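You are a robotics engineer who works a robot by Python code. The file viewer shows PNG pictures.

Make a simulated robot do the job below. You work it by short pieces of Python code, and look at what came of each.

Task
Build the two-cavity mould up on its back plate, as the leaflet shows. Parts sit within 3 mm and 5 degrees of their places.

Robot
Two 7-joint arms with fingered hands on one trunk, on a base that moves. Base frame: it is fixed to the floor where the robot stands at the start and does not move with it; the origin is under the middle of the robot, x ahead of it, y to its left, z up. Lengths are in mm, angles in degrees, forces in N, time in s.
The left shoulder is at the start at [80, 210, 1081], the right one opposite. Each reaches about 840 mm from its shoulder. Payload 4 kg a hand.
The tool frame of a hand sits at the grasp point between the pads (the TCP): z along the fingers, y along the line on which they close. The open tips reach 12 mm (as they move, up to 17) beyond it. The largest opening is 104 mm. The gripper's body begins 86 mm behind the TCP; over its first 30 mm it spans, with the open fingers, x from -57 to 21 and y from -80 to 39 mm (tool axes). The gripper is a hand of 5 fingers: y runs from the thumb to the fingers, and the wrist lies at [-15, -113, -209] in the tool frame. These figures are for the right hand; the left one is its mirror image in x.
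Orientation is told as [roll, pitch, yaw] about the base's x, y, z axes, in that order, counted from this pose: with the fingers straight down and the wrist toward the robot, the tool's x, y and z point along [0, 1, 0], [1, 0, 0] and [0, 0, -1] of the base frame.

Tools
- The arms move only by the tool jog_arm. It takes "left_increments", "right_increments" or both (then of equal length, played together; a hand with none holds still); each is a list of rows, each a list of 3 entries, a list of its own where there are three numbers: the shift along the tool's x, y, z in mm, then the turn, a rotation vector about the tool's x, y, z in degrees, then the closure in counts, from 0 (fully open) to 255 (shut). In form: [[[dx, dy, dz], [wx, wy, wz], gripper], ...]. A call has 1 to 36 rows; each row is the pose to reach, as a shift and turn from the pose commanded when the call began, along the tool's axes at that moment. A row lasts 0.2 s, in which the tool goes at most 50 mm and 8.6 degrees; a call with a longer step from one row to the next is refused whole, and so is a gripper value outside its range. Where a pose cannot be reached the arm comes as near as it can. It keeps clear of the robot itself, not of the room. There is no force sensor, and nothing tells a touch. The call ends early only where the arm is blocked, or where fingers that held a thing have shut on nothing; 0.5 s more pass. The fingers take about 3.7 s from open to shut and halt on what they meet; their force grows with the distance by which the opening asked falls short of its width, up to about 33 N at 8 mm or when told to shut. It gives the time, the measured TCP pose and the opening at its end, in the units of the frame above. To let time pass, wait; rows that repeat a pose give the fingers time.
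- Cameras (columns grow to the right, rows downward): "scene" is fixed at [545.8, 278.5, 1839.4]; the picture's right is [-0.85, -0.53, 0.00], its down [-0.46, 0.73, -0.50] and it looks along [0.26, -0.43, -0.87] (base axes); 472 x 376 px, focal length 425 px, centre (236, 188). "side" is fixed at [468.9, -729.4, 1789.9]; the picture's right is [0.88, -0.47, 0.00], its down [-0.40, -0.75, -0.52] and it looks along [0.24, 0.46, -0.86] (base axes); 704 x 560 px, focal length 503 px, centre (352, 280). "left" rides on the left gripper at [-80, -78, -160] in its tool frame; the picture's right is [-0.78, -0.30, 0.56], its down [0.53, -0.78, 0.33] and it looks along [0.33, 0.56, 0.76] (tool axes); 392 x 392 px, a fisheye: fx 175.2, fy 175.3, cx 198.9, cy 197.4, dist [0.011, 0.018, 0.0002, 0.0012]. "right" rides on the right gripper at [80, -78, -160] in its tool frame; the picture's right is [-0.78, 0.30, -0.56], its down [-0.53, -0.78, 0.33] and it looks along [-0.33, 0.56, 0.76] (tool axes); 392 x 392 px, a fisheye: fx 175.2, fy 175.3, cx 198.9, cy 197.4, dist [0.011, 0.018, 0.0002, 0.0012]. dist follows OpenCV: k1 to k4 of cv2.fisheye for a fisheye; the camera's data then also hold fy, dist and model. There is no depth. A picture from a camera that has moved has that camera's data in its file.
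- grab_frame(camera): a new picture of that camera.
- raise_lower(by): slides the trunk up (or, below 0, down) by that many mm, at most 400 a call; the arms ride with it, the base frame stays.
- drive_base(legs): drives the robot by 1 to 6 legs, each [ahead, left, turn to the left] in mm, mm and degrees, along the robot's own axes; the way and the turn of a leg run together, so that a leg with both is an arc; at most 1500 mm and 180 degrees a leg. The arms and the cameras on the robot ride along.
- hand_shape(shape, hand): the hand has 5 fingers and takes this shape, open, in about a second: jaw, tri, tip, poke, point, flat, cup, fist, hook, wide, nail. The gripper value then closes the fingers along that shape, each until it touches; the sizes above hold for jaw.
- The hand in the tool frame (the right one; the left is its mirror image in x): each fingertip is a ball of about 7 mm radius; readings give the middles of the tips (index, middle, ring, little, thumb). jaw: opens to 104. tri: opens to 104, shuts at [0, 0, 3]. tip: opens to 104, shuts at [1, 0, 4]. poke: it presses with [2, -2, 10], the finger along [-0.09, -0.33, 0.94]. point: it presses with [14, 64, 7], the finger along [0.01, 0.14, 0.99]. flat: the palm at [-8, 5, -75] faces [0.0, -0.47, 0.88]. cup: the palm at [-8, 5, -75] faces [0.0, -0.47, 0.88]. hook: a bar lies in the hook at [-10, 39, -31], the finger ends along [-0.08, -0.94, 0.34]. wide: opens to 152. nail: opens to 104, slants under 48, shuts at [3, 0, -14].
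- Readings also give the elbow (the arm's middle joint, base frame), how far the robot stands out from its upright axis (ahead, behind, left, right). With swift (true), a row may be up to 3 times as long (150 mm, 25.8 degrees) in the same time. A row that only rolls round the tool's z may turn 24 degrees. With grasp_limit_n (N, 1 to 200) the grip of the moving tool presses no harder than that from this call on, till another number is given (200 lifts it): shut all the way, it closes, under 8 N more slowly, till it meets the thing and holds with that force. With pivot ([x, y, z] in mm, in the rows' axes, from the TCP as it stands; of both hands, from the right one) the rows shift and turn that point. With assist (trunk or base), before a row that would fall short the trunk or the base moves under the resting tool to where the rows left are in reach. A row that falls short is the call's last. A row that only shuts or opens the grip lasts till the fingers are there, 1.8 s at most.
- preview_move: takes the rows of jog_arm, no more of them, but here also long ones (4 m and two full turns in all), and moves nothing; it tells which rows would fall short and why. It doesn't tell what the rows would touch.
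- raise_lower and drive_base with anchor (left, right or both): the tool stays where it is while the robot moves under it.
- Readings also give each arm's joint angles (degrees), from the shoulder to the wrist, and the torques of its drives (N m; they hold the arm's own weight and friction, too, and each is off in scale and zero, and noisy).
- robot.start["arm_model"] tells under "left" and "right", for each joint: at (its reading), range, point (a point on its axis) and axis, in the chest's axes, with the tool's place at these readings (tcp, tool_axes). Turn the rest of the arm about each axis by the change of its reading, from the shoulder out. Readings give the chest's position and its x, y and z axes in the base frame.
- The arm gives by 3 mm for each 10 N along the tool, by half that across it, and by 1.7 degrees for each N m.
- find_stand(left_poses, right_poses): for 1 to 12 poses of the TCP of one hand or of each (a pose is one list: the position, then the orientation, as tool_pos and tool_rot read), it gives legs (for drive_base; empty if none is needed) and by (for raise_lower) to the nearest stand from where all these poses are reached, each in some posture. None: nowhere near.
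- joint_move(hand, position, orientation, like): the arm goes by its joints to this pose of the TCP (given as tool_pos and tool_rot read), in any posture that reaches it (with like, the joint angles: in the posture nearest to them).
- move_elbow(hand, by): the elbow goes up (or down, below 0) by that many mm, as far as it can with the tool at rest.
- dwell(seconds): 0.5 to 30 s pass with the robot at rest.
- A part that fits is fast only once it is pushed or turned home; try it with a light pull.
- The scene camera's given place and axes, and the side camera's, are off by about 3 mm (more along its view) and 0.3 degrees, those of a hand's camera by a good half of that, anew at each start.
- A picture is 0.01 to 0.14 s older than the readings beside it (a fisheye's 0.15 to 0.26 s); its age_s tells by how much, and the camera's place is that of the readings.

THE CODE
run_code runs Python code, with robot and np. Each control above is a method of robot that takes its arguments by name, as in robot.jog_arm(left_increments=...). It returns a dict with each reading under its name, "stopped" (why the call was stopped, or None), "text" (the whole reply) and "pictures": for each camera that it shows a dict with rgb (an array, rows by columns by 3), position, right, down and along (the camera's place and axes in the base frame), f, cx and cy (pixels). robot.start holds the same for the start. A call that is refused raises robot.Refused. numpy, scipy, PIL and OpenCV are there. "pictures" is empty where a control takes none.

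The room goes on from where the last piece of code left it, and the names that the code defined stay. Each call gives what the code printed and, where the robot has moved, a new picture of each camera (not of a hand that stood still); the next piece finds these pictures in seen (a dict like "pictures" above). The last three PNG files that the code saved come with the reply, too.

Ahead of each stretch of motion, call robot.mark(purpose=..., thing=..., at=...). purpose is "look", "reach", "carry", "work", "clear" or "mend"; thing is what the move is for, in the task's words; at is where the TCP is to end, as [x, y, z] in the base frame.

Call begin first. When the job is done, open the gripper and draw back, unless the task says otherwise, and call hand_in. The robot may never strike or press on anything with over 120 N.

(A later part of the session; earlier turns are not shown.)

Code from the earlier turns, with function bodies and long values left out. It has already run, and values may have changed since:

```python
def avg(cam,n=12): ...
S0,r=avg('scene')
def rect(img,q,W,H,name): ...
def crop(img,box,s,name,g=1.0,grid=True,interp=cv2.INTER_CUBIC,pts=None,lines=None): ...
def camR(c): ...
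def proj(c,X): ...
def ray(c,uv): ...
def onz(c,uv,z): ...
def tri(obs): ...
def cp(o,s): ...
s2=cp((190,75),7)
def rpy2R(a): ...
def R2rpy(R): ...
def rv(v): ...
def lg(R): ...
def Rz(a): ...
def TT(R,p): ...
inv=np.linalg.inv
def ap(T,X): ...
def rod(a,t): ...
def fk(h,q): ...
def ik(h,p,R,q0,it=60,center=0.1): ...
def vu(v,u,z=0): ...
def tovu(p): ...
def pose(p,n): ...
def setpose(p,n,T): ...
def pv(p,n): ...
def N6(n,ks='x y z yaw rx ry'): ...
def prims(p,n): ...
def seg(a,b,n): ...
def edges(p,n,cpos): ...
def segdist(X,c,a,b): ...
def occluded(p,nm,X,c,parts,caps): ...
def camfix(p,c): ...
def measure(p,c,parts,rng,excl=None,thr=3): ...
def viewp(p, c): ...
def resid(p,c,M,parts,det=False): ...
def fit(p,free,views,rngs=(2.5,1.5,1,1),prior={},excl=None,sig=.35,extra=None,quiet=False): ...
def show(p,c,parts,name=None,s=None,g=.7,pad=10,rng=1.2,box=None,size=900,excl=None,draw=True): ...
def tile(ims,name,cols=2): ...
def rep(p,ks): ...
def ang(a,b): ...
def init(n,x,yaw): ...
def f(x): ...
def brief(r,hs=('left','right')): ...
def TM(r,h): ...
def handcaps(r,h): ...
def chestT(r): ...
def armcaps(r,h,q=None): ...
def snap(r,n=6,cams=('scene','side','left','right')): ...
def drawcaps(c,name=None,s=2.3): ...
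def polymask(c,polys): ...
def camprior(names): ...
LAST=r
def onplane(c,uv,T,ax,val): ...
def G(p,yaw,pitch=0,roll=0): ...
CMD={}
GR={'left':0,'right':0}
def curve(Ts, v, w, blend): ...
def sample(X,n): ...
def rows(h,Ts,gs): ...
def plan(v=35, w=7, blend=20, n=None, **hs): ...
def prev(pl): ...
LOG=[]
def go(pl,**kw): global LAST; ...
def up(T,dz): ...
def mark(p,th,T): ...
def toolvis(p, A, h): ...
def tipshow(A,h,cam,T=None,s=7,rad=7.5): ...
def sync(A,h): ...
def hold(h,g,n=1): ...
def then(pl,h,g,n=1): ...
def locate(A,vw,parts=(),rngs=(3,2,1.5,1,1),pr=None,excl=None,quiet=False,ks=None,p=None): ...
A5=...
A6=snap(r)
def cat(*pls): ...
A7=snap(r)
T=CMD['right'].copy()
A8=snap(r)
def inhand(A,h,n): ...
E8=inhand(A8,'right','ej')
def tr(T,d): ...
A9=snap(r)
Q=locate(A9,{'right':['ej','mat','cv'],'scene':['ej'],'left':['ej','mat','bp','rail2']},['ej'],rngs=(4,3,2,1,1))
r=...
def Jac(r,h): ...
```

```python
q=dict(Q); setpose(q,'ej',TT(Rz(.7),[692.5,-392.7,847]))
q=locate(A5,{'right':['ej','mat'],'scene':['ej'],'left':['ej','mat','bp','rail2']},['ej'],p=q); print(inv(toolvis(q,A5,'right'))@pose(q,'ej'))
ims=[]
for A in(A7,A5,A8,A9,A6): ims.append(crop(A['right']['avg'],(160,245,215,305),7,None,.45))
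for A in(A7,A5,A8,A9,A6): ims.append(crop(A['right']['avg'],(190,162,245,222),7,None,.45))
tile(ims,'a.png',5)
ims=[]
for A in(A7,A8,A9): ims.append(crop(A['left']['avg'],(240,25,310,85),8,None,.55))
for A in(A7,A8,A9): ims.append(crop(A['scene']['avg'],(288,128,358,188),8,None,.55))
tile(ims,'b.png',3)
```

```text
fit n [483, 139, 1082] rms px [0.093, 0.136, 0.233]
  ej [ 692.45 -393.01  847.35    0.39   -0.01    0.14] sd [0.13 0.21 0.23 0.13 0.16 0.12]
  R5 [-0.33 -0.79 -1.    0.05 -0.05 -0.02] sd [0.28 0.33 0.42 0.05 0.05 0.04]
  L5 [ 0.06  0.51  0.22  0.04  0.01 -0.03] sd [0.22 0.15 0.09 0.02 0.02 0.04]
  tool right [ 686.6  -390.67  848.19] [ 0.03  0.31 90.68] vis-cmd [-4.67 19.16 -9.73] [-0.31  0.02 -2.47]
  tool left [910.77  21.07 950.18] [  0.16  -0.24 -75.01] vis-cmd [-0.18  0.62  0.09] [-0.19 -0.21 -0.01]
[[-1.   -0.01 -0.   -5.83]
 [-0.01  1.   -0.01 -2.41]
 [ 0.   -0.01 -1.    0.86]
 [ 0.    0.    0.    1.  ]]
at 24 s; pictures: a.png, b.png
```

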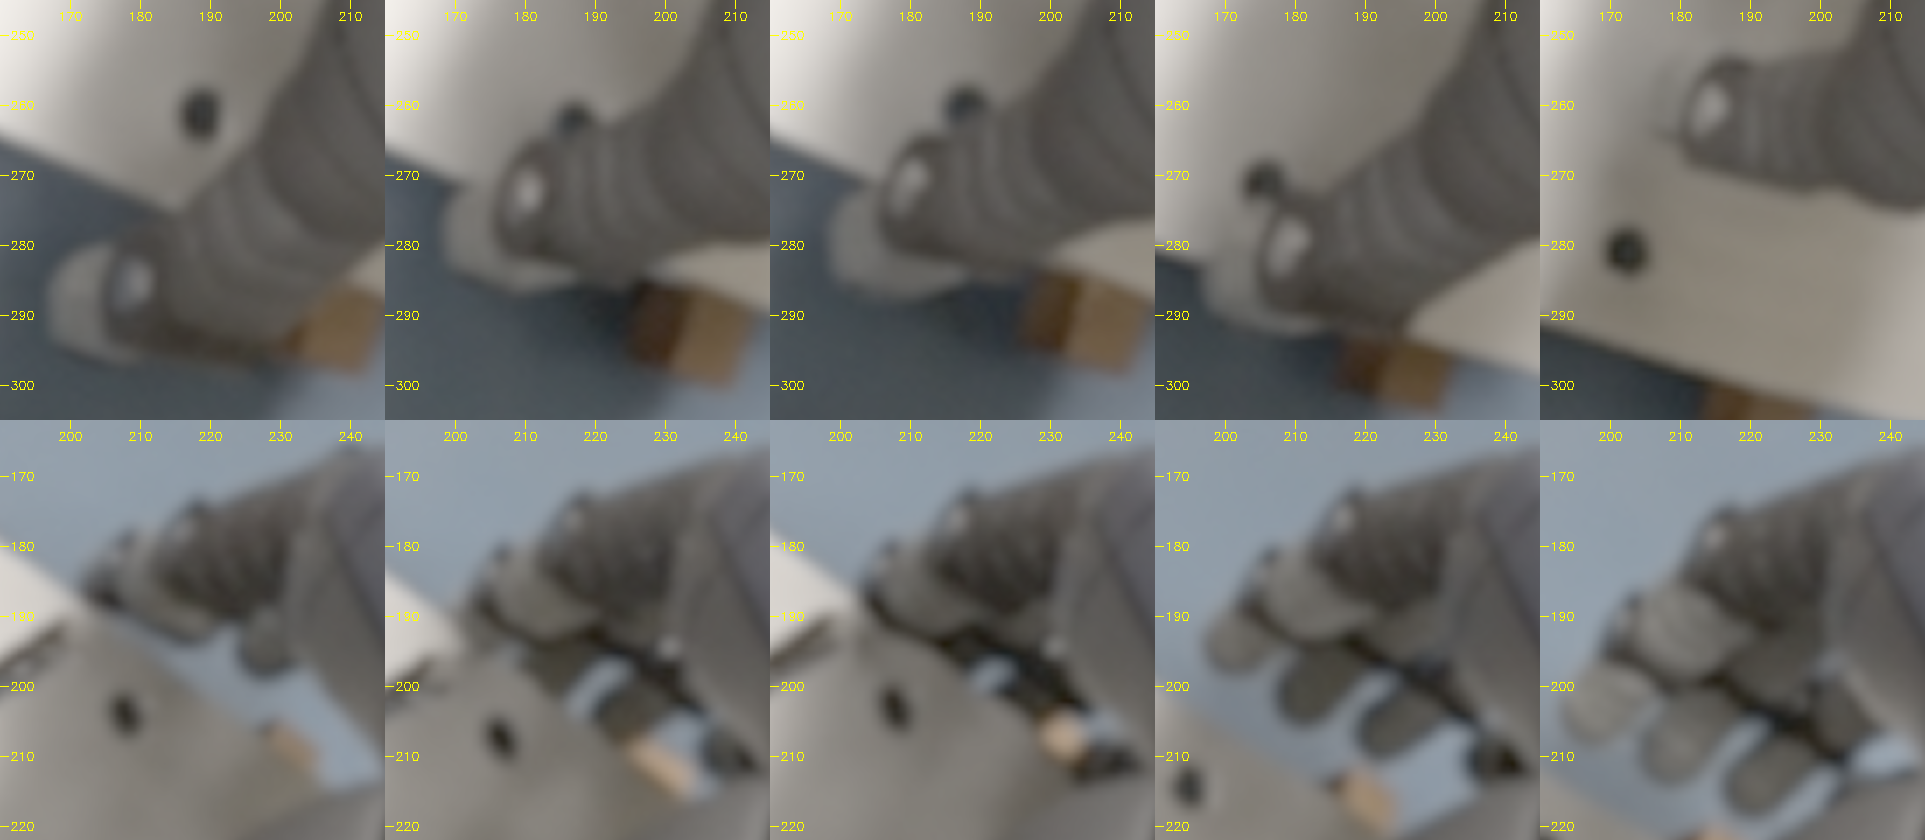

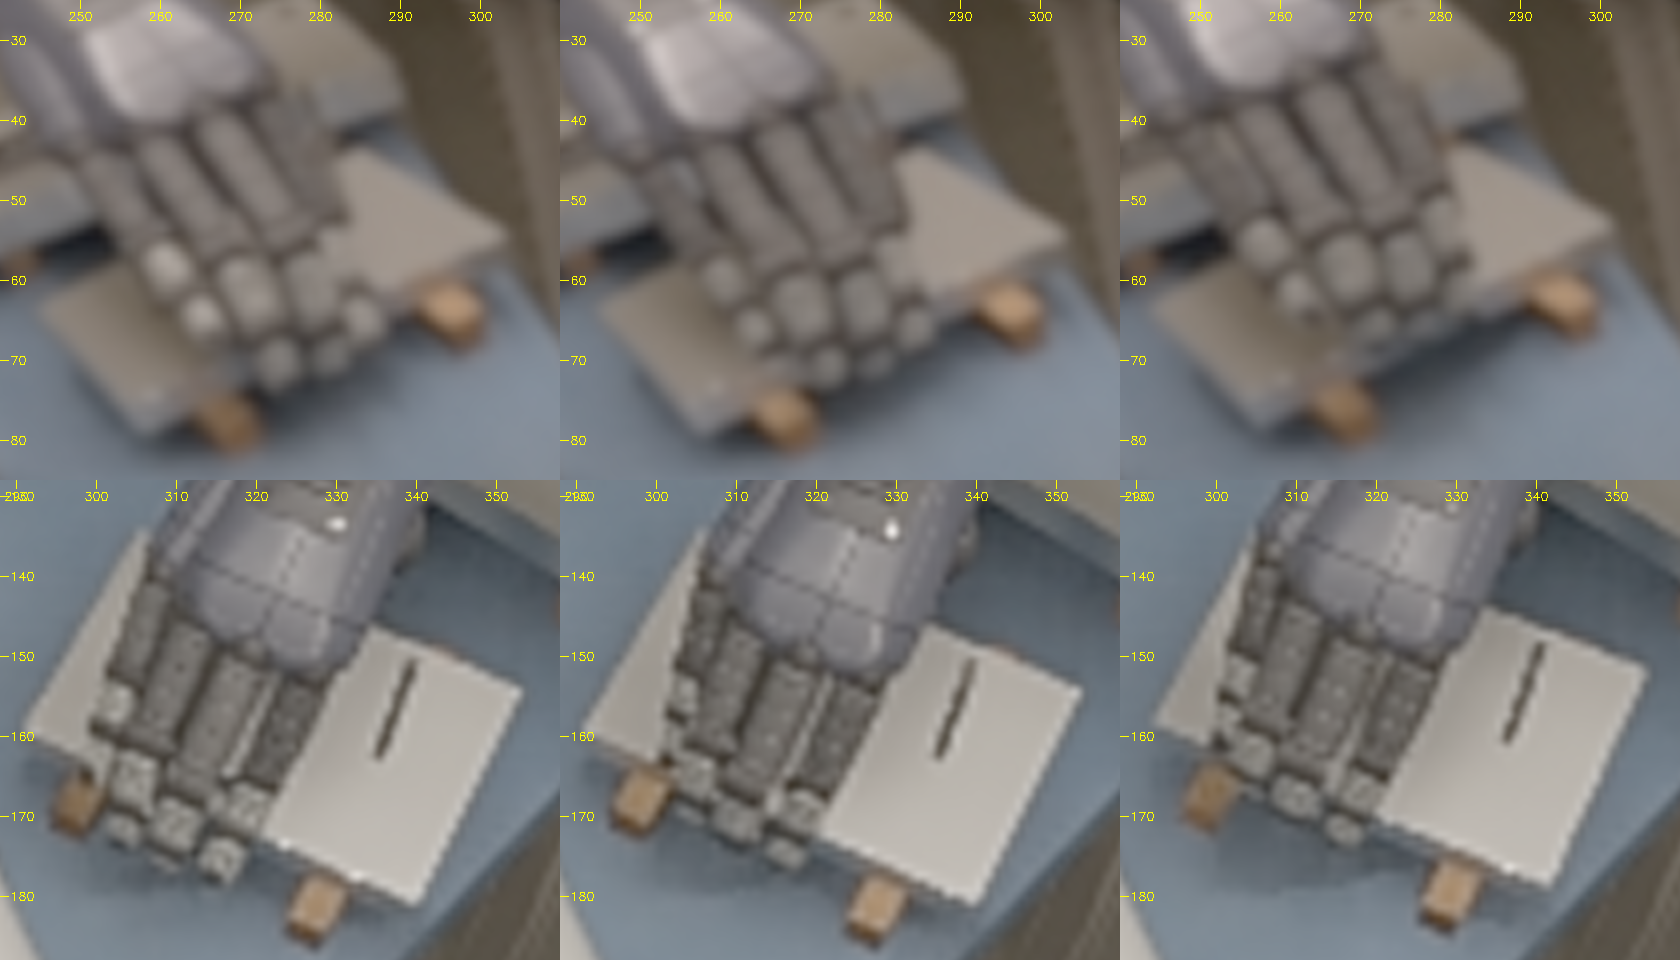

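```python
for nm,A,th,pp,dp in [('A7',A7,(178.5,286),(217,176.5),(207.3,180.7)),('A5',A5,(180.5,273),(217,175.3),(205.5,182.7)),('A8',A8,(180,271),(216.7,175.3),(205.7,182.3)),('A9',A9,(179,280),(216.7,175.7),(205,183.3)),('A6',A6,(184.3,260.3),(215,178.3),(201.8,189.5))]:
    T=toolvis(Q,A,'right'); tips=np.array(A['r']['right_fingertips'])
    print(nm,'thumb tip',tips[4],'index tip',tips[0])
    for x in(9,12):
        a=onplane(A['right'],th,T,0,x); d=tips[4]-a; b=onplane(A['right'],dp,T,0,x+5); e=tips[0]-b; c=onplane(A['right'],pp,T,0,x+9)
        print('   IP',a,'len %.1f lean %.0f'%(np.hypot(d[1],d[2]),np.degrees(np.arctan2(-d[1],d[2]))),'DIP',b,'len %.1f lean %.0f'%(np.hypot(e[1],e[2]),np.degrees(np.arctan2(e[1],e[2]))),'PIP',c)
sc=camfix(Q,S0)
print('battens before',onz(sc,s2(726,688),835),onz(sc,s2(932,787),835)); print('now',onz(sc,np.array([299.3,166.7]),835),onz(sc,np.array([329.5,178.7]),835))
```

```text
A7 thumb tip [ -0.7 -66.7  -2.8] index tip [ 5.  63.4  0.8]
   IP [  9.   -66.66 -26.03] len 23.2 lean 0 DIP [ 14.    53.3  -17.49] len 20.9 lean 29 PIP [ 18.    40.49 -45.03]
   IP [ 12.   -67.18 -31.83] len 29.0 lean -1 DIP [ 17.    47.19 -24.13] len 29.7 lean 33 PIP [ 21.    34.61 -50.75]
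A5 thumb tip [  0.1 -57.5   1.8] index tip [ 5.6 52.2  4.2]
   IP [  9.   -54.81 -21.34] len 23.3 lean 7 DIP [ 14.    51.64 -14.65] len 18.9 lean 2 PIP [ 18.    42.73 -44.21]
   IP [ 12.   -55.84 -27.34] len 29.2 lean 3 DIP [ 17.    45.6  -21.42] len 26.5 lean 14 PIP [ 21.    36.73 -49.97]
A8 thumb tip [  0.2 -57.7   2.5] index tip [ 6.1 53.3  3.6]
   IP [  9.   -52.93 -19.07] len 22.1 lean 12 DIP [ 14.    52.21 -14.78] len 18.4 lean 3 PIP [ 18.    43.11 -43.58]
   IP [ 12.   -54.04 -25.17] len 27.9 lean 8 DIP [ 17.    46.14 -21.55] len 26.1 lean 16 PIP [ 21.    37.1  -49.37]
A9 thumb tip [ -0.5 -57.6   1.8] index tip [ 5.9 47.8  3.9]
   IP [  9.   -61.35 -23.17] len 25.3 lean -9 DIP [ 14.    51.07 -13.9 ] len 18.1 lean -10 PIP [ 18.    42.36 -43.86]
   IP [ 12.   -62.1  -29.09] len 31.2 lean -8 DIP [ 17.    45.06 -20.71] len 24.8 lean 6 PIP [ 21.    36.38 -49.64]
A6 thumb tip [ -0.3 -40.1   2.9] index tip [ 5.9 41.1  4. ]
   IP [  9.   -42.38 -19.91] len 22.9 lean -6 DIP [ 14.    42.48 -11.57] len 15.6 lean -5 PIP [ 18.    39.65 -42.1 ]
   IP [ 12.   -43.95 -25.97] len 29.1 lean -8 DIP [ 17.    36.87 -18.48] len 22.9 lean 11 PIP [ 21.    33.8  -47.97]
battens before [ 737.04 -333.19  835.  ] [ 647.19 -335.24  835.  ]
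now [ 733.91 -360.78  835.  ] [ 644.5 -369.7  835. ]
at 24 s; pictures: none, as the robot has not moved
```

```python
CMD['right']=toolvis(Q,A9,'right')
Tej=G([Q['ej.x'],Q['ej.y'],835.6],Q['ej.yaw']+90,-1.2)@TT(np.eye(3),[2,1.5,0])
mark('mend','ejector plate',Tej)
T1=Tej.copy();T1[2,3]=861
def chain(*specs):
    c0={h:CMD[h].copy() for h in CMD}; g0=dict(GR); o=[]
    for s in specs:
        p=plan(**s); o.append(p)
        for h in p: CMD[h]=p[h][0][-1]; GR[h]=p[h][1][-1]
    CMD.update(c0);GR.update(g0); return cat(*o)
r=go(chain(dict(v=5,n=4,blend=2,right=([tr(CMD['right'],[0,-2,4]),T1],52)),dict(v=10,right=([Tej],52)))); A10=snap(r)
VE={'right':['ej','mat','cv'],'scene':['ej'],'left':['ej','mat','bp','rail2']}
Q=locate(A10,VE,['ej']); E=inhand(A10,'right','ej')
```

```text
t 26.3 stopped None base [436.5, -133.7, -11.1] chest [439.4, -134.8, 1240.5]
right [691.2, -422.6, 836.3] [-0.2, -1.2, 94.7] w 115.9 wide 
  tips [[6.8, 64.3, 0.2], [-11.7, 67.0, -1.3], [-27.6, 68.0, -4.9], [-42.2, 65.6, -24.9], [-0.5, -67.9, -2.8]] 
  q [90.5, 42.4, -97.4, 99.0, 80.1, -94.0, -92.7] tau [-1.19, 5.35, 3.27, 3.82, 0.76, 0.02, -0.22] elbow [416.4, -551.3, 1019.0]
   right meas-cmd [ 1.02 -1.18  0.67] [ 0.02 -0.2   0.03]
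!! ["right joints allow a turn about the tool's z of: [70.0, -170.0]"]
fit n [572, 147, 1080] rms px [0.112, 0.123, 0.235]
  ej [ 692.18 -422.9   846.98    4.75    0.14    0.17] sd [0.09 0.12 0.15 0.12 0.15 0.11]
  R10 [ 0.04 -0.91  0.34  0.17  0.03 -0.08] sd [0.19 0.13 0.08 0.04 0.03 0.03]
  L10 [-0.02  0.66  0.25  0.02  0.   -0.03] sd [0.21 0.15 0.09 0.02 0.02 0.04]
  tool right [ 691.16 -421.64  836.32] [-0.11 -1.13 94.65] vis-cmd [ 0.98 -0.22  0.69] [-0.06 -0.12 -0.02]
  tool left [910.79  21.02 950.24] [  0.15  -0.24 -74.99] vis-cmd [-0.16  0.58  0.15] [-0.19 -0.21  0.01]
in hand ej [ -0.93  -1.13 -10.68] tilt [-0.28  0.99] xdir 179.9
at 26 s; pictures: scene, right, side
```

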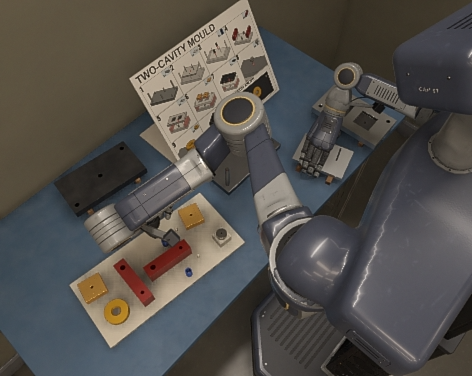

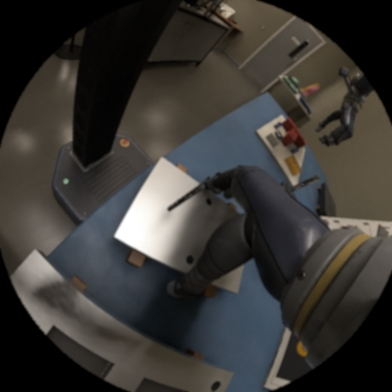

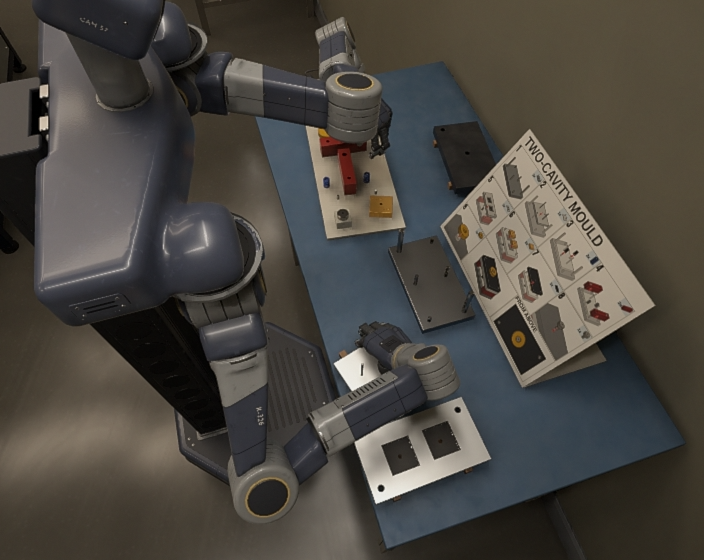

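```python
r=go(hold('right',135,3)); A11=snap(r)
Q=locate(A11,VE,['ej']); E=inhand(A11,'right','ej')
tile([crop(A['right']['avg'],(140,160,260,310),5,None,.6) for A in(A8,A11)],'b.png',2)
```

```text
t 27.7 stopped None base [436.5, -133.7, -11.1] chest [439.2, -134.9, 1240.5]
right [692.4, -425.0, 837.7] [-0.1, -0.5, 94.7] w 91.8 wide 
  tips [[6.0, 52.1, 4.0], [-11.6, 51.6, 3.8], [-28.1, 51.6, 0.4], [-43.1, 49.2, -15.0], [-0.5, -59.0, 0.6]] 
  q [90.2, 42.7, -97.2, 99.4, 79.8, -94.1, -92.3] tau [-1.22, 4.74, 1.73, 3.42, 0.96, 0.06, -0.27] elbow [414.4, -552.1, 1018.4]
   right meas-cmd [ 2.22 -3.58  2.07] [-0.69 -0.16  0.04]
!! ["right joints allow a turn about the tool's z of: [70.0, -170.0]"]
fit n [558, 156, 1068] rms px [0.101, 0.126, 0.215]
  ej [ 692.46 -426.09  847.09    4.2    -0.07    0.25] sd [0.09 0.13 0.15 0.15 0.18 0.13]
  R11 [-0.44 -0.23 -0.18  0.1   0.13  0.08] sd [0.19 0.13 0.08 0.04 0.03 0.03]
  L11 [-0.06  0.57  0.24  0.02  0.   -0.03] sd [0.22 0.15 0.09 0.02 0.02 0.04]
  tool right [ 691.36 -423.05  837.56] [-0.05 -0.52 94.69] vis-cmd [ 1.18 -1.63  1.93] [-0.67 -0.11  0.03]
  tool left [910.79  20.84 950.2 ] [  0.15  -0.24 -74.99] vis-cmd [-0.16  0.4   0.11] [-0.19 -0.21  0.01]
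in hand ej [-0.85 -3.03 -9.56] tilt [-0.3   0.59] xdir -179.51
at 28 s; pictures: scene, right, side, b.png
```

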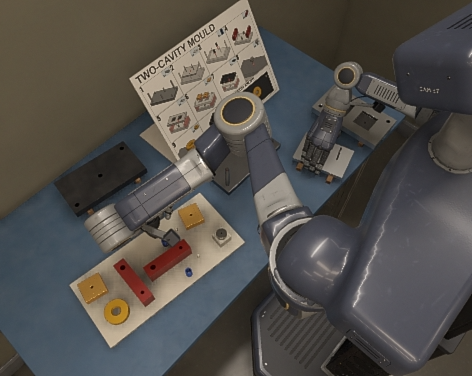

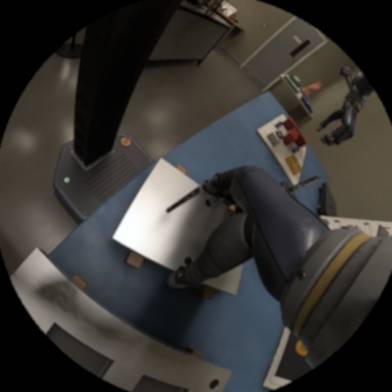

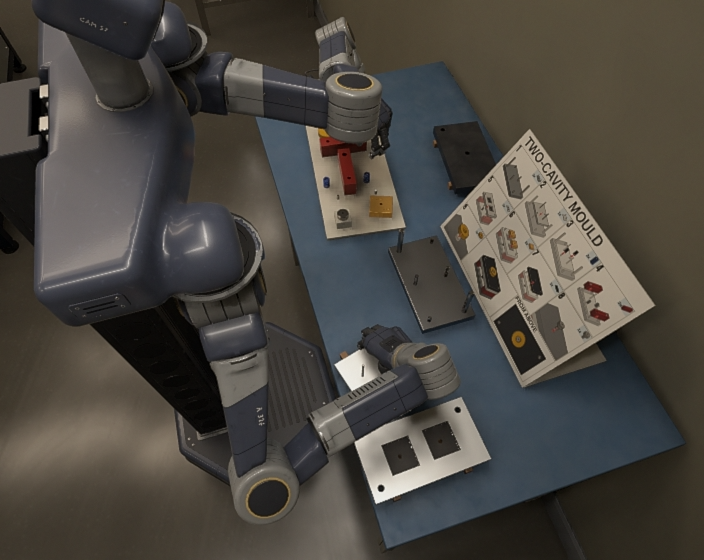

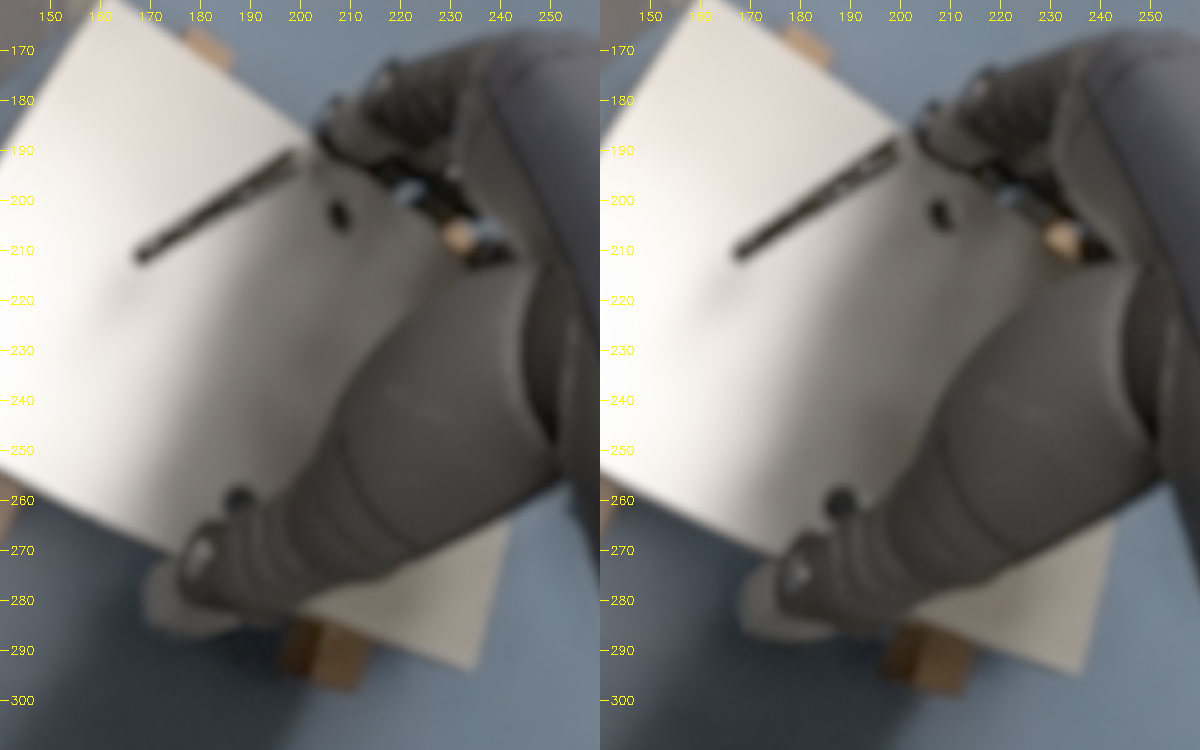

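```python
T=tr(CMD['right'],[1,33,0]); T[:3,:3]=Rz(-3)@T[:3,:3]
mark('mend','ejector plate and its battens',T)
r=go(plan(v=10,right=([T],135))); A12=snap(r)
setpose(Q,'ej',TM(r,'right')@E)
Q=locate(A12,VE,['ej'],rngs=(5,3,2,1,1)); E=inhand(A12,'right','ej')
tile([show(Q,A12[c],['ej'],size=600) for c in('right','scene','left')],'a.png',3)
```

```text
t 29.2 stopped None base [436.5, -133.7, -11.1] chest [439.0, -134.9, 1240.5]
right [692.6, -393.2, 837.7] [-0.2, -0.6, 91.9] w 98.5 wide 
  tips [[5.3, 51.4, 4.5], [-11.2, 50.9, 4.5], [-26.8, 51.4, -0.1], [-43.1, 49.2, -15.0], [0.7, -59.8, 1.5]] 
  q [92.1, 39.5, -100.9, 103.8, 76.2, -91.5, -86.1] tau [-1.76, 2.79, 1.61, 3.8, 1.05, 0.39, -0.29] elbow [411.9, -540.0, 1015.1]
   right meas-cmd [ 1.42 -4.78  2.07] [-0.59 -0.22  0.23]
!! ["right joints allow a turn about the tool's z of: [60.0, -190.0]"]
fit n [619, 138, 1062] rms px [0.102, 0.115, 0.219]
  ej [ 692.06 -394.1   847.4     0.89   -0.15    0.26] sd [0.14 0.19 0.21 0.17 0.17 0.13]
  R12 [-0.75 -0.17  0.7   0.08  0.07 -0.05] sd [0.27 0.29 0.1  0.05 0.05 0.04]
  L12 [-0.02  0.65  0.27  0.02  0.   -0.02] sd [0.22 0.15 0.09 0.02 0.02 0.04]
  tool right [ 691.42 -390.24  837.75] [-0.15 -0.45 91.89] vis-cmd [ 0.23 -1.82  2.11] [-0.74 -0.18  0.22]
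  tool left [910.67  20.92 950.31] [  0.15  -0.23 -75.  ] vis-cmd [-0.28  0.47  0.22] [-0.18 -0.2   0.  ]
in hand ej [-0.54 -3.81 -9.68] tilt [-0.41  0.6 ] xdir -179.0
at 29 s; pictures: scene, right, side, a.png
```

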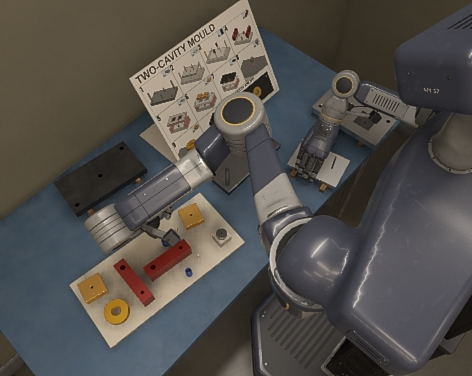

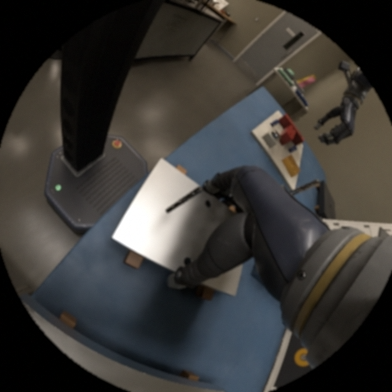

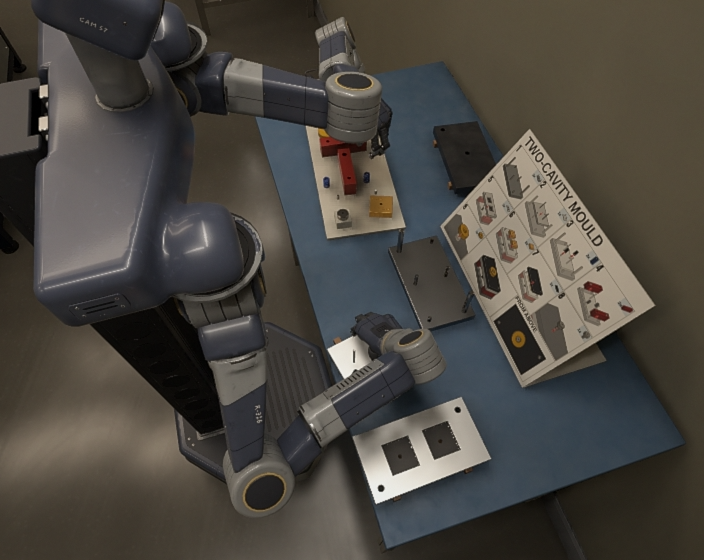

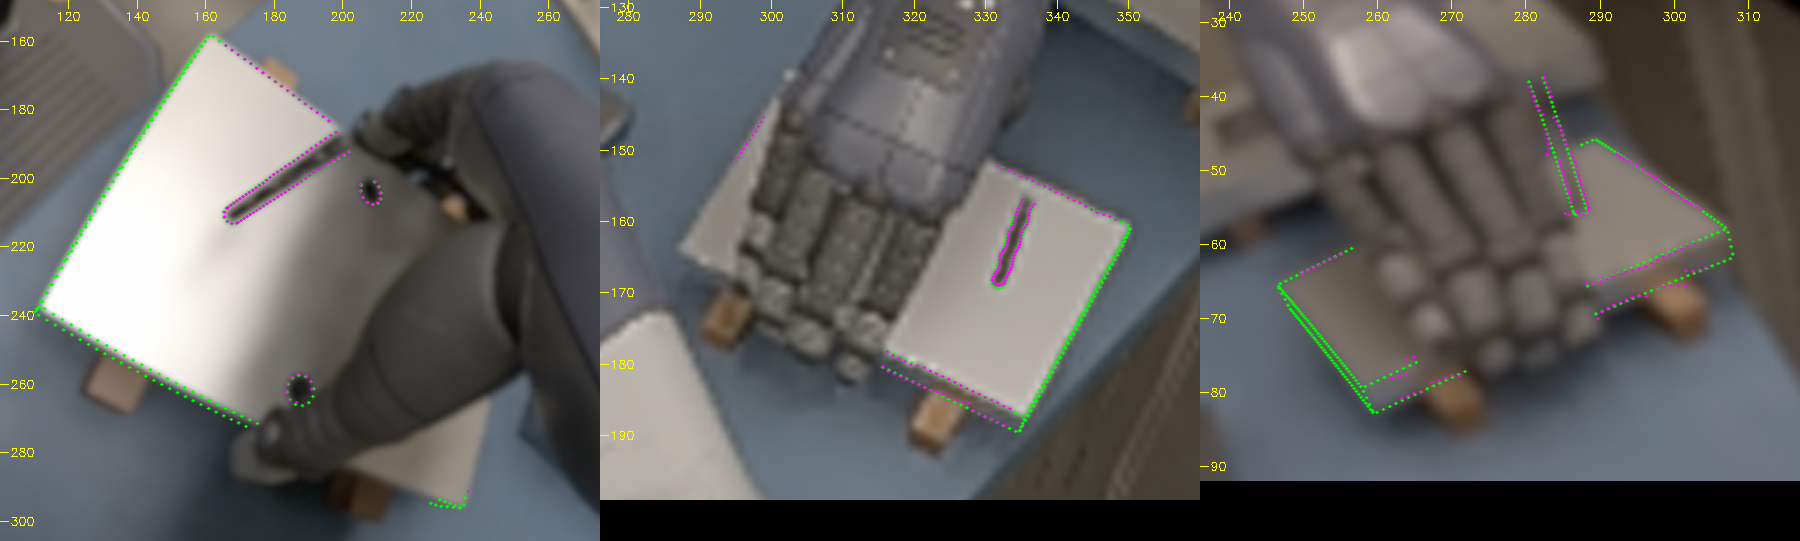

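```python
mark('carry','ejector plate',G([894,-303,842],0))
r=go(plan(v=3,right=([tr(CMD['right'],[0,1,9])],135))); A13=snap(r)
setpose(Q,'ej',tr(TM(r,'right')@E,[0,0,-2]))
Q=locate(A13,VE,['ej'],rngs=(5,4,3,2,1,1)); E=inhand(A13,'right','ej')
tile([show(Q,A13[c],['ej'],size=600) for c in('right','scene','left')],'a.png',3)
```

```text
t 30.8 stopped None base [436.5, -133.7, -11.1] chest [439.5, -135.0, 1240.5]
right [693.3, -389.8, 844.6] [0.2, -0.9, 91.8] w 92.0 wide 
  tips [[5.3, 51.9, 4.6], [-11.5, 51.0, 5.5], [-26.8, 51.4, -0.1], [-43.1, 49.2, -15.0], [-1.7, -59.6, 1.0]] 
  q [91.3, 39.6, -100.0, 104.5, 76.9, -92.2, -84.7] tau [-1.78, 3.84, 3.42, 5.15, 1.4, 0.24, -0.21] elbow [416.8, -538.4, 1011.3]
   right meas-cmd [ 2.12 -2.38 -0.03] [-0.31  0.19  0.14]
!! ["right joints allow a turn about the tool's z of: [100.0, -190.0]"]
fit n [615, 131, 1074] rms px [0.098, 0.113, 0.228]
  ej [ 692.43 -392.35  850.28    1.71    3.59    0.18] sd [0.14 0.18 0.22 0.16 0.17 0.13]
  R13 [-0.67 -0.23 -0.12  0.04  0.03 -0.01] sd [0.27 0.3  0.1  0.06 0.05 0.04]
  L13 [ 0.04  0.69  0.26  0.04 -0.   -0.04] sd [0.22 0.15 0.09 0.02 0.02 0.04]
  tool right [ 691.61 -388.08  843.86] [ 0.23 -0.86 91.86] vis-cmd [ 0.42 -0.66 -0.77] [-0.35  0.22  0.2 ]
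  tool left [910.82  20.89 950.41] [  0.17  -0.23 -74.99] vis-cmd [-0.14  0.44  0.31] [-0.18 -0.23  0.01]
in hand ej [-0.65 -4.19 -6.48] tilt [ 0.06 -2.73] xdir -179.85
at 31 s; pictures: scene, right, side, a.png
```

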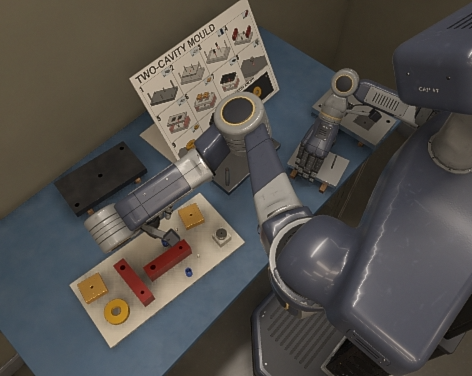

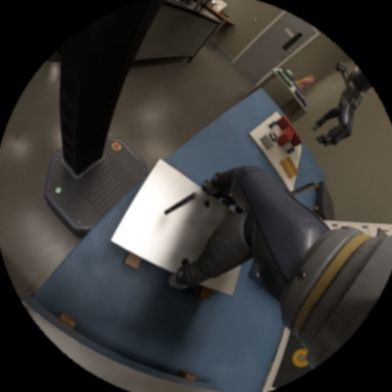

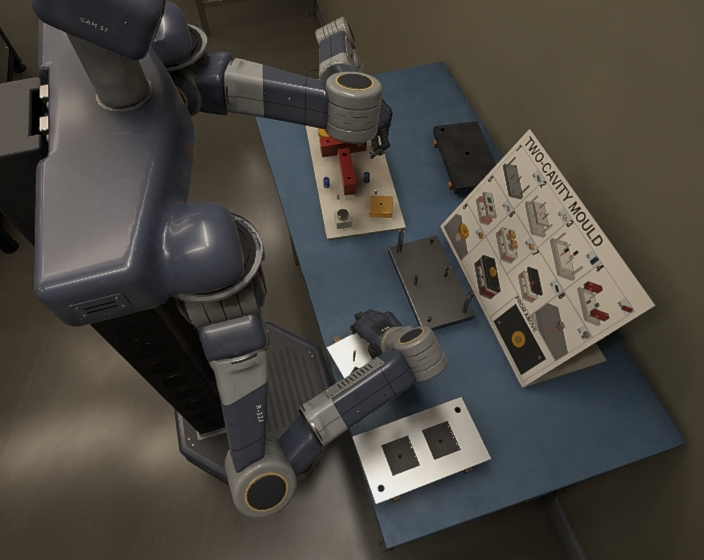

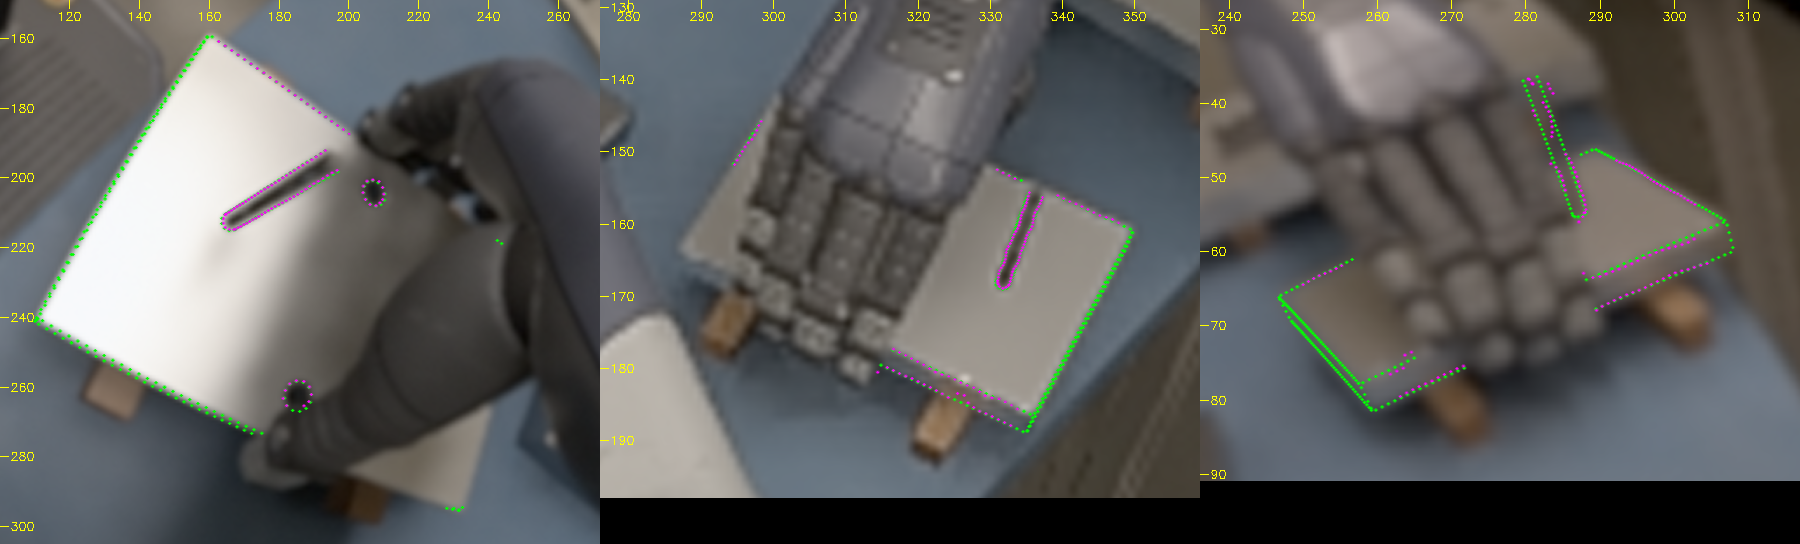

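```python
mark('mend','ejector plate',G([691,-391,838],0))
Ta=tr(CMD['right'],[0,-1,-7.5])
Tb=G([692.2,-393.3,837.4],91.2,-7.3); Tb[:3,3]+=[-3.0,1.5+0.6,0]
r=go(chain(dict(v=4,n=3,right=([Ta],135)),dict(n=1,right=([tr(Ta,[0,0,0.001])],66)),dict(v=4,w=3,n=4,right=([Tb],66)))); A14=snap(r)
setpose(Q,'ej',TT(Rz(1.2),[692.2,-393.5,847]))
Q=locate(A14,VE,['ej'],rngs=(5,4,3,2,1,1)); E=inhand(A14,'right','ej')
print(ap(toolvis(Q,A14,'right'),r['right_fingertips']))
```

```text
t 34.1 stopped None base [436.5, -133.7, -11.1] chest [439.3, -134.8, 1240.5]
right [690.6, -392.7, 838.7] [-0.1, -7.3, 91.3] w 113.3 wide 
  tips [[6.0, 62.8, 0.0], [-11.5, 63.4, 2.0], [-28.0, 64.0, -2.6], [-42.7, 61.7, -22.2], [-0.3, -64.1, -0.4]] 
  q [94.0, 38.5, -99.3, 99.6, 82.2, -93.4, -91.1] tau [-1.52, 5.07, 3.42, 4.36, 1.03, -0.07, -0.22] elbow [406.3, -533.3, 1008.1]
   right meas-cmd [ 1.4 -1.5  1.3] [ 0.   -0.1   0.09]
!! ["right joints allow a turn about the tool's z of: [60.0, -180.0]"]
fit n [586, 141, 1095] rms px [0.116, 0.15, 0.233]
  ej [ 692.42 -391.39  847.35    1.61   -0.17    0.3 ] sd [0.13 0.17 0.22 0.11 0.12 0.11]
  R14 [-0.89 -1.31  0.54  0.15 -0.01  0.02] sd [0.28 0.34 0.12 0.07 0.05 0.04]
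  L14 [-0.03  0.65  0.35  0.04  0.01 -0.02] sd [0.22 0.15 0.09 0.02 0.02 0.04]
  tool right [ 688.79 -391.15  837.75] [ 0.08 -7.29 91.31] vis-cmd [-0.41  0.05  0.35] [-0.02  0.07  0.12]
  tool left [910.83  20.94 950.17] [  0.15  -0.24 -75.01] vis-cmd [-0.13  0.49  0.08] [-0.19 -0.21 -0.01]
in hand ej [-3.61  0.89 -9.56] tilt [-0.22  7.43] xdir 179.74
[[ 681.37 -329.01  845.73]
 [ 698.84 -327.76  843.8 ]
 [ 715.34 -327.37  848.41]
 [ 730.17 -331.79  867.54]
 [ 690.55 -454.76  830.02]]
at 34 s; pictures: scene, right, side
```

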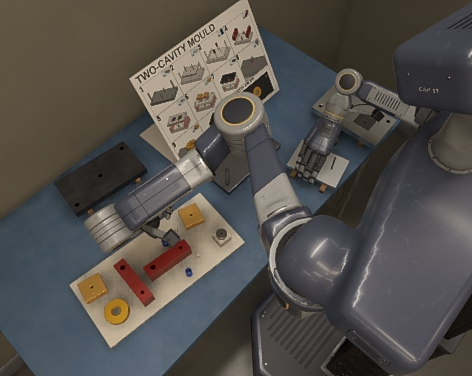

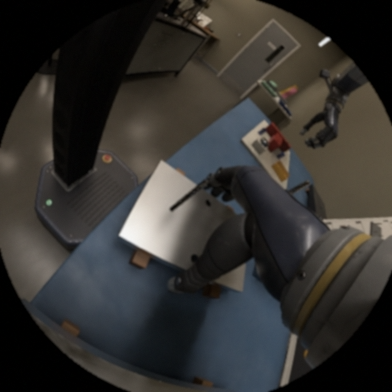

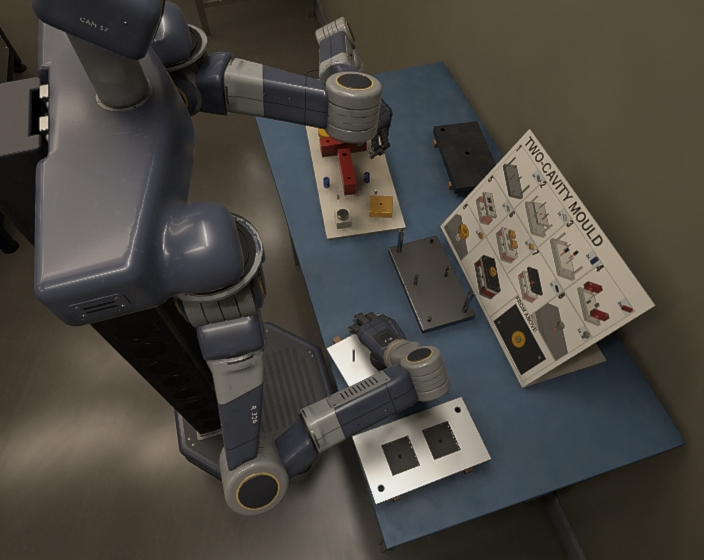

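```python
r=go(hold('right',135,3)); A15=snap(r)
Q=locate(A15,VE,['ej']); E=inhand(A15,'right','ej')
print(ap(toolvis(Q,A15,'right'),r['right_fingertips']))
mark('carry','ejector plate',G([894,-303,842],0))
r=go(plan(v=3,right=([tr(CMD['right'],[0,1,9])],135))); A16=snap(r)
setpose(Q,'ej',tr(TM(r,'right')@E,[0,0,-2]))
Q=locate(A16,VE,['ej'],rngs=(5,4,3,2,1,1)); E=inhand(A16,'right','ej')
tile([show(Q,A16[c],['ej'],size=600) for c in('right','scene','left')],'a.png',3)
```

```text
t 35.4 stopped None base [436.5, -133.7, -11.1] chest [439.3, -135.0, 1240.5]
right [689.7, -394.3, 840.4] [0.0, -6.9, 91.4] w 93.9 wide 
  tips [[6.1, 57.3, 3.4], [-11.2, 56.2, 4.4], [-27.7, 55.9, 0.6], [-42.6, 51.2, -16.3], [0.6, -54.8, 3.1]] 
  q [93.8, 38.7, -99.1, 99.8, 82.1, -93.4, -90.8] tau [-1.45, 3.68, 2.2, 3.84, 1.09, -0.02, -0.29] elbow [406.7, -529.7, 1009.9]
   right meas-cmd [ 0.5 -3.1  3. ] [-0.4  -0.01  0.2 ]
!! ["right joints allow a turn about the tool's z of: [60.0, -180.0]"]
fit n [573, 139, 1096] rms px [0.104, 0.111, 0.229]
  ej [ 692.05 -390.96  847.14    0.59   -0.22    0.32] sd [0.13 0.18 0.22 0.13 0.13 0.11]
  R15 [-1.37 -0.91  0.43  0.12 -0.08 -0.03] sd [0.28 0.33 0.12 0.07 0.05 0.04]
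  L15 [ 0.07  0.74  0.25  0.04  0.01 -0.03] sd [0.22 0.15 0.09 0.02 0.02 0.04]
  tool right [ 689.39 -391.77  839.01] [ 0.08 -6.96 91.38] vis-cmd [ 0.19 -0.57  1.61] [-0.34  0.07  0.19]
  tool left [910.75  20.9  950.17] [  0.16  -0.23 -75.01] vis-cmd [-0.2   0.45  0.08] [-0.18 -0.22 -0.01]
in hand ej [-2.67  1.73 -7.99] tilt [-0.25  7.16] xdir -179.17
[[ 681.9  -334.65  842.58]
 [ 699.22 -335.2   841.43]
 [ 715.74 -335.56  845.15]
 [ 730.82 -341.9   861.33]
 [ 690.09 -445.79  829.29]]
t 37.1 stopped None base [436.5, -133.6, -11.1] chest [439.7, -135.1, 1240.5]
right [690.7, -392.4, 846.1] [0.0, -7.2, 91.3] w 93.7 wide 
  tips [[6.1, 57.3, 3.4], [-11.2, 56.2, 4.4], [-27.2, 57.1, 0.7], [-42.6, 51.2, -16.3], [0.7, -53.8, 2.8]] 
  q [93.6, 38.9, -98.5, 100.7, 82.6, -94.0, -89.9] tau [-1.5, 5.23, 4.11, 5.8, 1.88, -0.09, -0.18] elbow [409.4, -535.1, 1008.5]
   right meas-cmd [ 1.5 -2.2 -0.3] [-0.1 -0.   0.1]
!! ["right joints allow a turn about the tool's z of: [60.0, -180.0]"]
fit n [574, 140, 1098] rms px [0.111, 0.135, 0.227]
  ej [ 692.4  -389.04  852.92    0.95   -0.22    0.18] sd [0.13 0.18 0.22 0.13 0.13 0.11]
  R16 [-0.48 -0.45  1.47  0.03  0.03 -0.04] sd [0.28 0.33 0.12 0.07 0.05 0.04]
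  L16 [-0.11  0.7   0.28  0.02  0.01 -0.02] sd [0.21 0.15 0.09 0.02 0.02 0.04]
  tool right [ 689.78 -390.25  845.13] [ 0.1  -7.16 91.33] vis-cmd [ 0.58 -0.05 -1.27] [-0.14  0.1   0.15]
  tool left [910.96  20.85 950.33] [  0.14  -0.23 -74.99] vis-cmd [0.01 0.4  0.23] [-0.18 -0.2   0.01]
in hand ej [-2.64  2.11 -7.59] tilt [-0.08  7.35] xdir -179.59
at 37 s; pictures: scene, right, side, a.png
```

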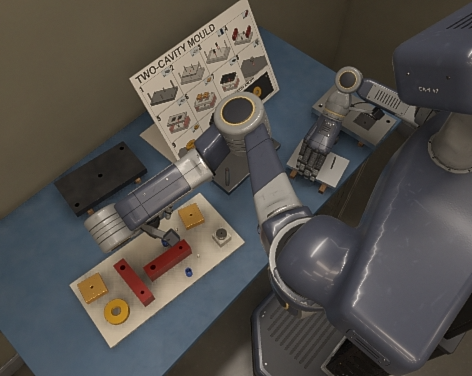

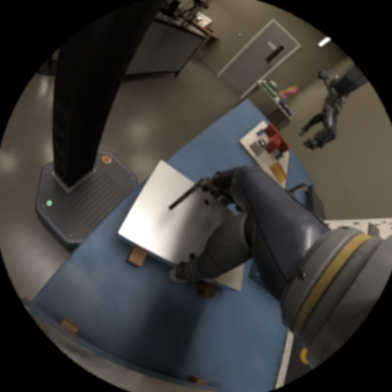

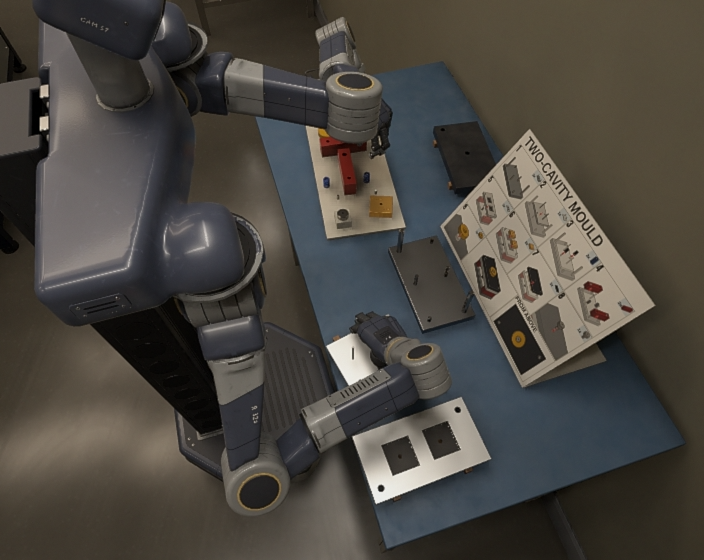

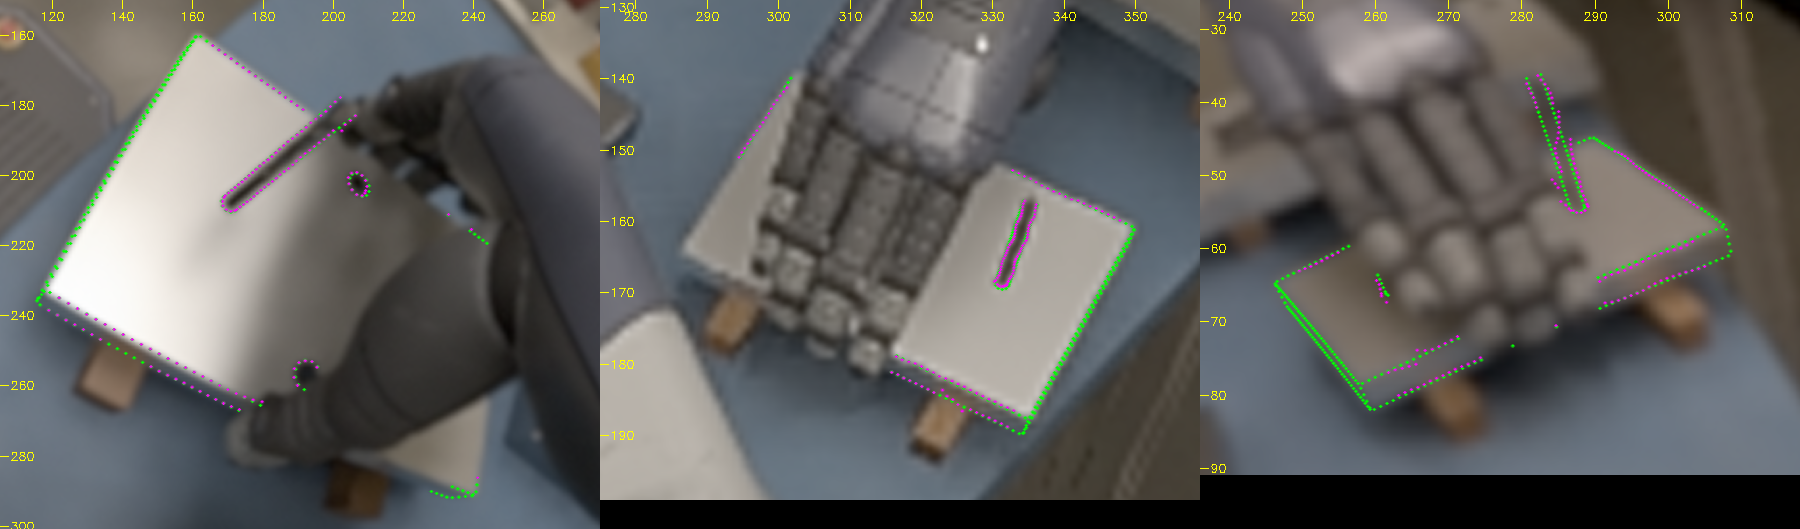

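```python
Q['bp.z']=838.8
def MO(u,v,z,yaw=0): 
    # mould frame: u to the left along the long side, v away from the robot, z over the back plate's top
    return pose(Q,'bp')@TT(Rz(yaw),[u,-v,z])
def rel(n,yaw=0):
    D=inv(pose(Q,'bp'))@pose(Q,n)@TT(Rz(-yaw),[0,0,0]); w=lg(D[:3,:3]); print(n,'u %.2f v %.2f z %.2f'%(D[0,3],-D[1,3],D[2,3]),'rot about u %.2f v %.2f z %.2f'%(w[0],-w[1],w[2])); return D
def aim(h,n,target): return target@inv(pose(Q,n))@CMD[h]
def aimv(A,h,n,target):
    Tv=toolvis(Q,A,h); W=target@inv(pose(Q,n))@Tv; T=CMD[h].copy(); T[:3,3]+=W[:3,3]-Tv[:3,3]; T[:3,:3]=W[:3,:3]@Tv[:3,:3].T@T[:3,:3]; return T
Tend=aimv(A16,'right','ej',MO(0,0,12+36+9,180))
Tv1=tr(CMD['right'],[8,0,45]); Tv1[:3,:3]=Rz(-5)@Tv1[:3,:3]
Tv2=aimv(A16,'right','ej',MO(-25,-75,12+36+22,200))
pl=plan(v=22,w=6.5,blend=12,right=([Tv1,Tv2,Tend],135))
for T in pl['right'][0]:
    P_=inv(T@E); o=[]
    for u,v in((93,-40),(-93,40)):
        x=ap(P_,MO(u,v,50)[:3,3]); o.append(np.linalg.norm(np.maximum(np.abs(x[:2])-[74,50],0))-6)
    print(T[:3,3],np.round(o))
prev(pl);
```

```text
[ 690.18 -390.2   851.94] [166. 142.]
[ 692.9  -390.17  866.99] [165. 140.]
[ 697.4  -389.24  884.76] [164. 135.]
[ 705.3  -384.59  891.82] [160. 127.]
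[ 714.87 -378.06  893.05] [156. 116.]
[ 724.54 -371.43  893.95] [154. 105.]
[ 734.2  -364.79  894.86] [151.  94.]
[ 743.87 -358.15  895.76] [143.  83.]
[ 753.53 -351.52  896.66] [133.  74.]
[ 763.19 -344.88  897.57] [119.  65.]
[ 772.86 -338.25  898.47] [102.  58.]
[ 782.52 -331.61  899.37] [84. 52.]
[ 792.19 -324.97  900.27] [65. 47.]
[ 801.88 -318.35  901.16] [47. 43.]
[ 813.06 -312.22  901.5 ] [31. 39.]
[ 830.63 -308.24  899.42] [23. 29.]
[ 851.72 -305.45  896.01] [24. 17.]
[ 872.31 -302.82  892.64] [21. 11.]
[ 887.37 -300.9   890.17] [16. 12.]
[ 892.89 -300.19  889.27] [13. 13.]
every row is in reach
right fingertips at the last pose, as now bent (base frame): [[951.0, -307.0, 895.0], [947.0, -324.0, 894.0], [944.0, -339.0, 897.0], [933.0, -352.0, 913.0], [842.0, -292.0, 880.0]]
at 37 s; pictures: scene, side
```

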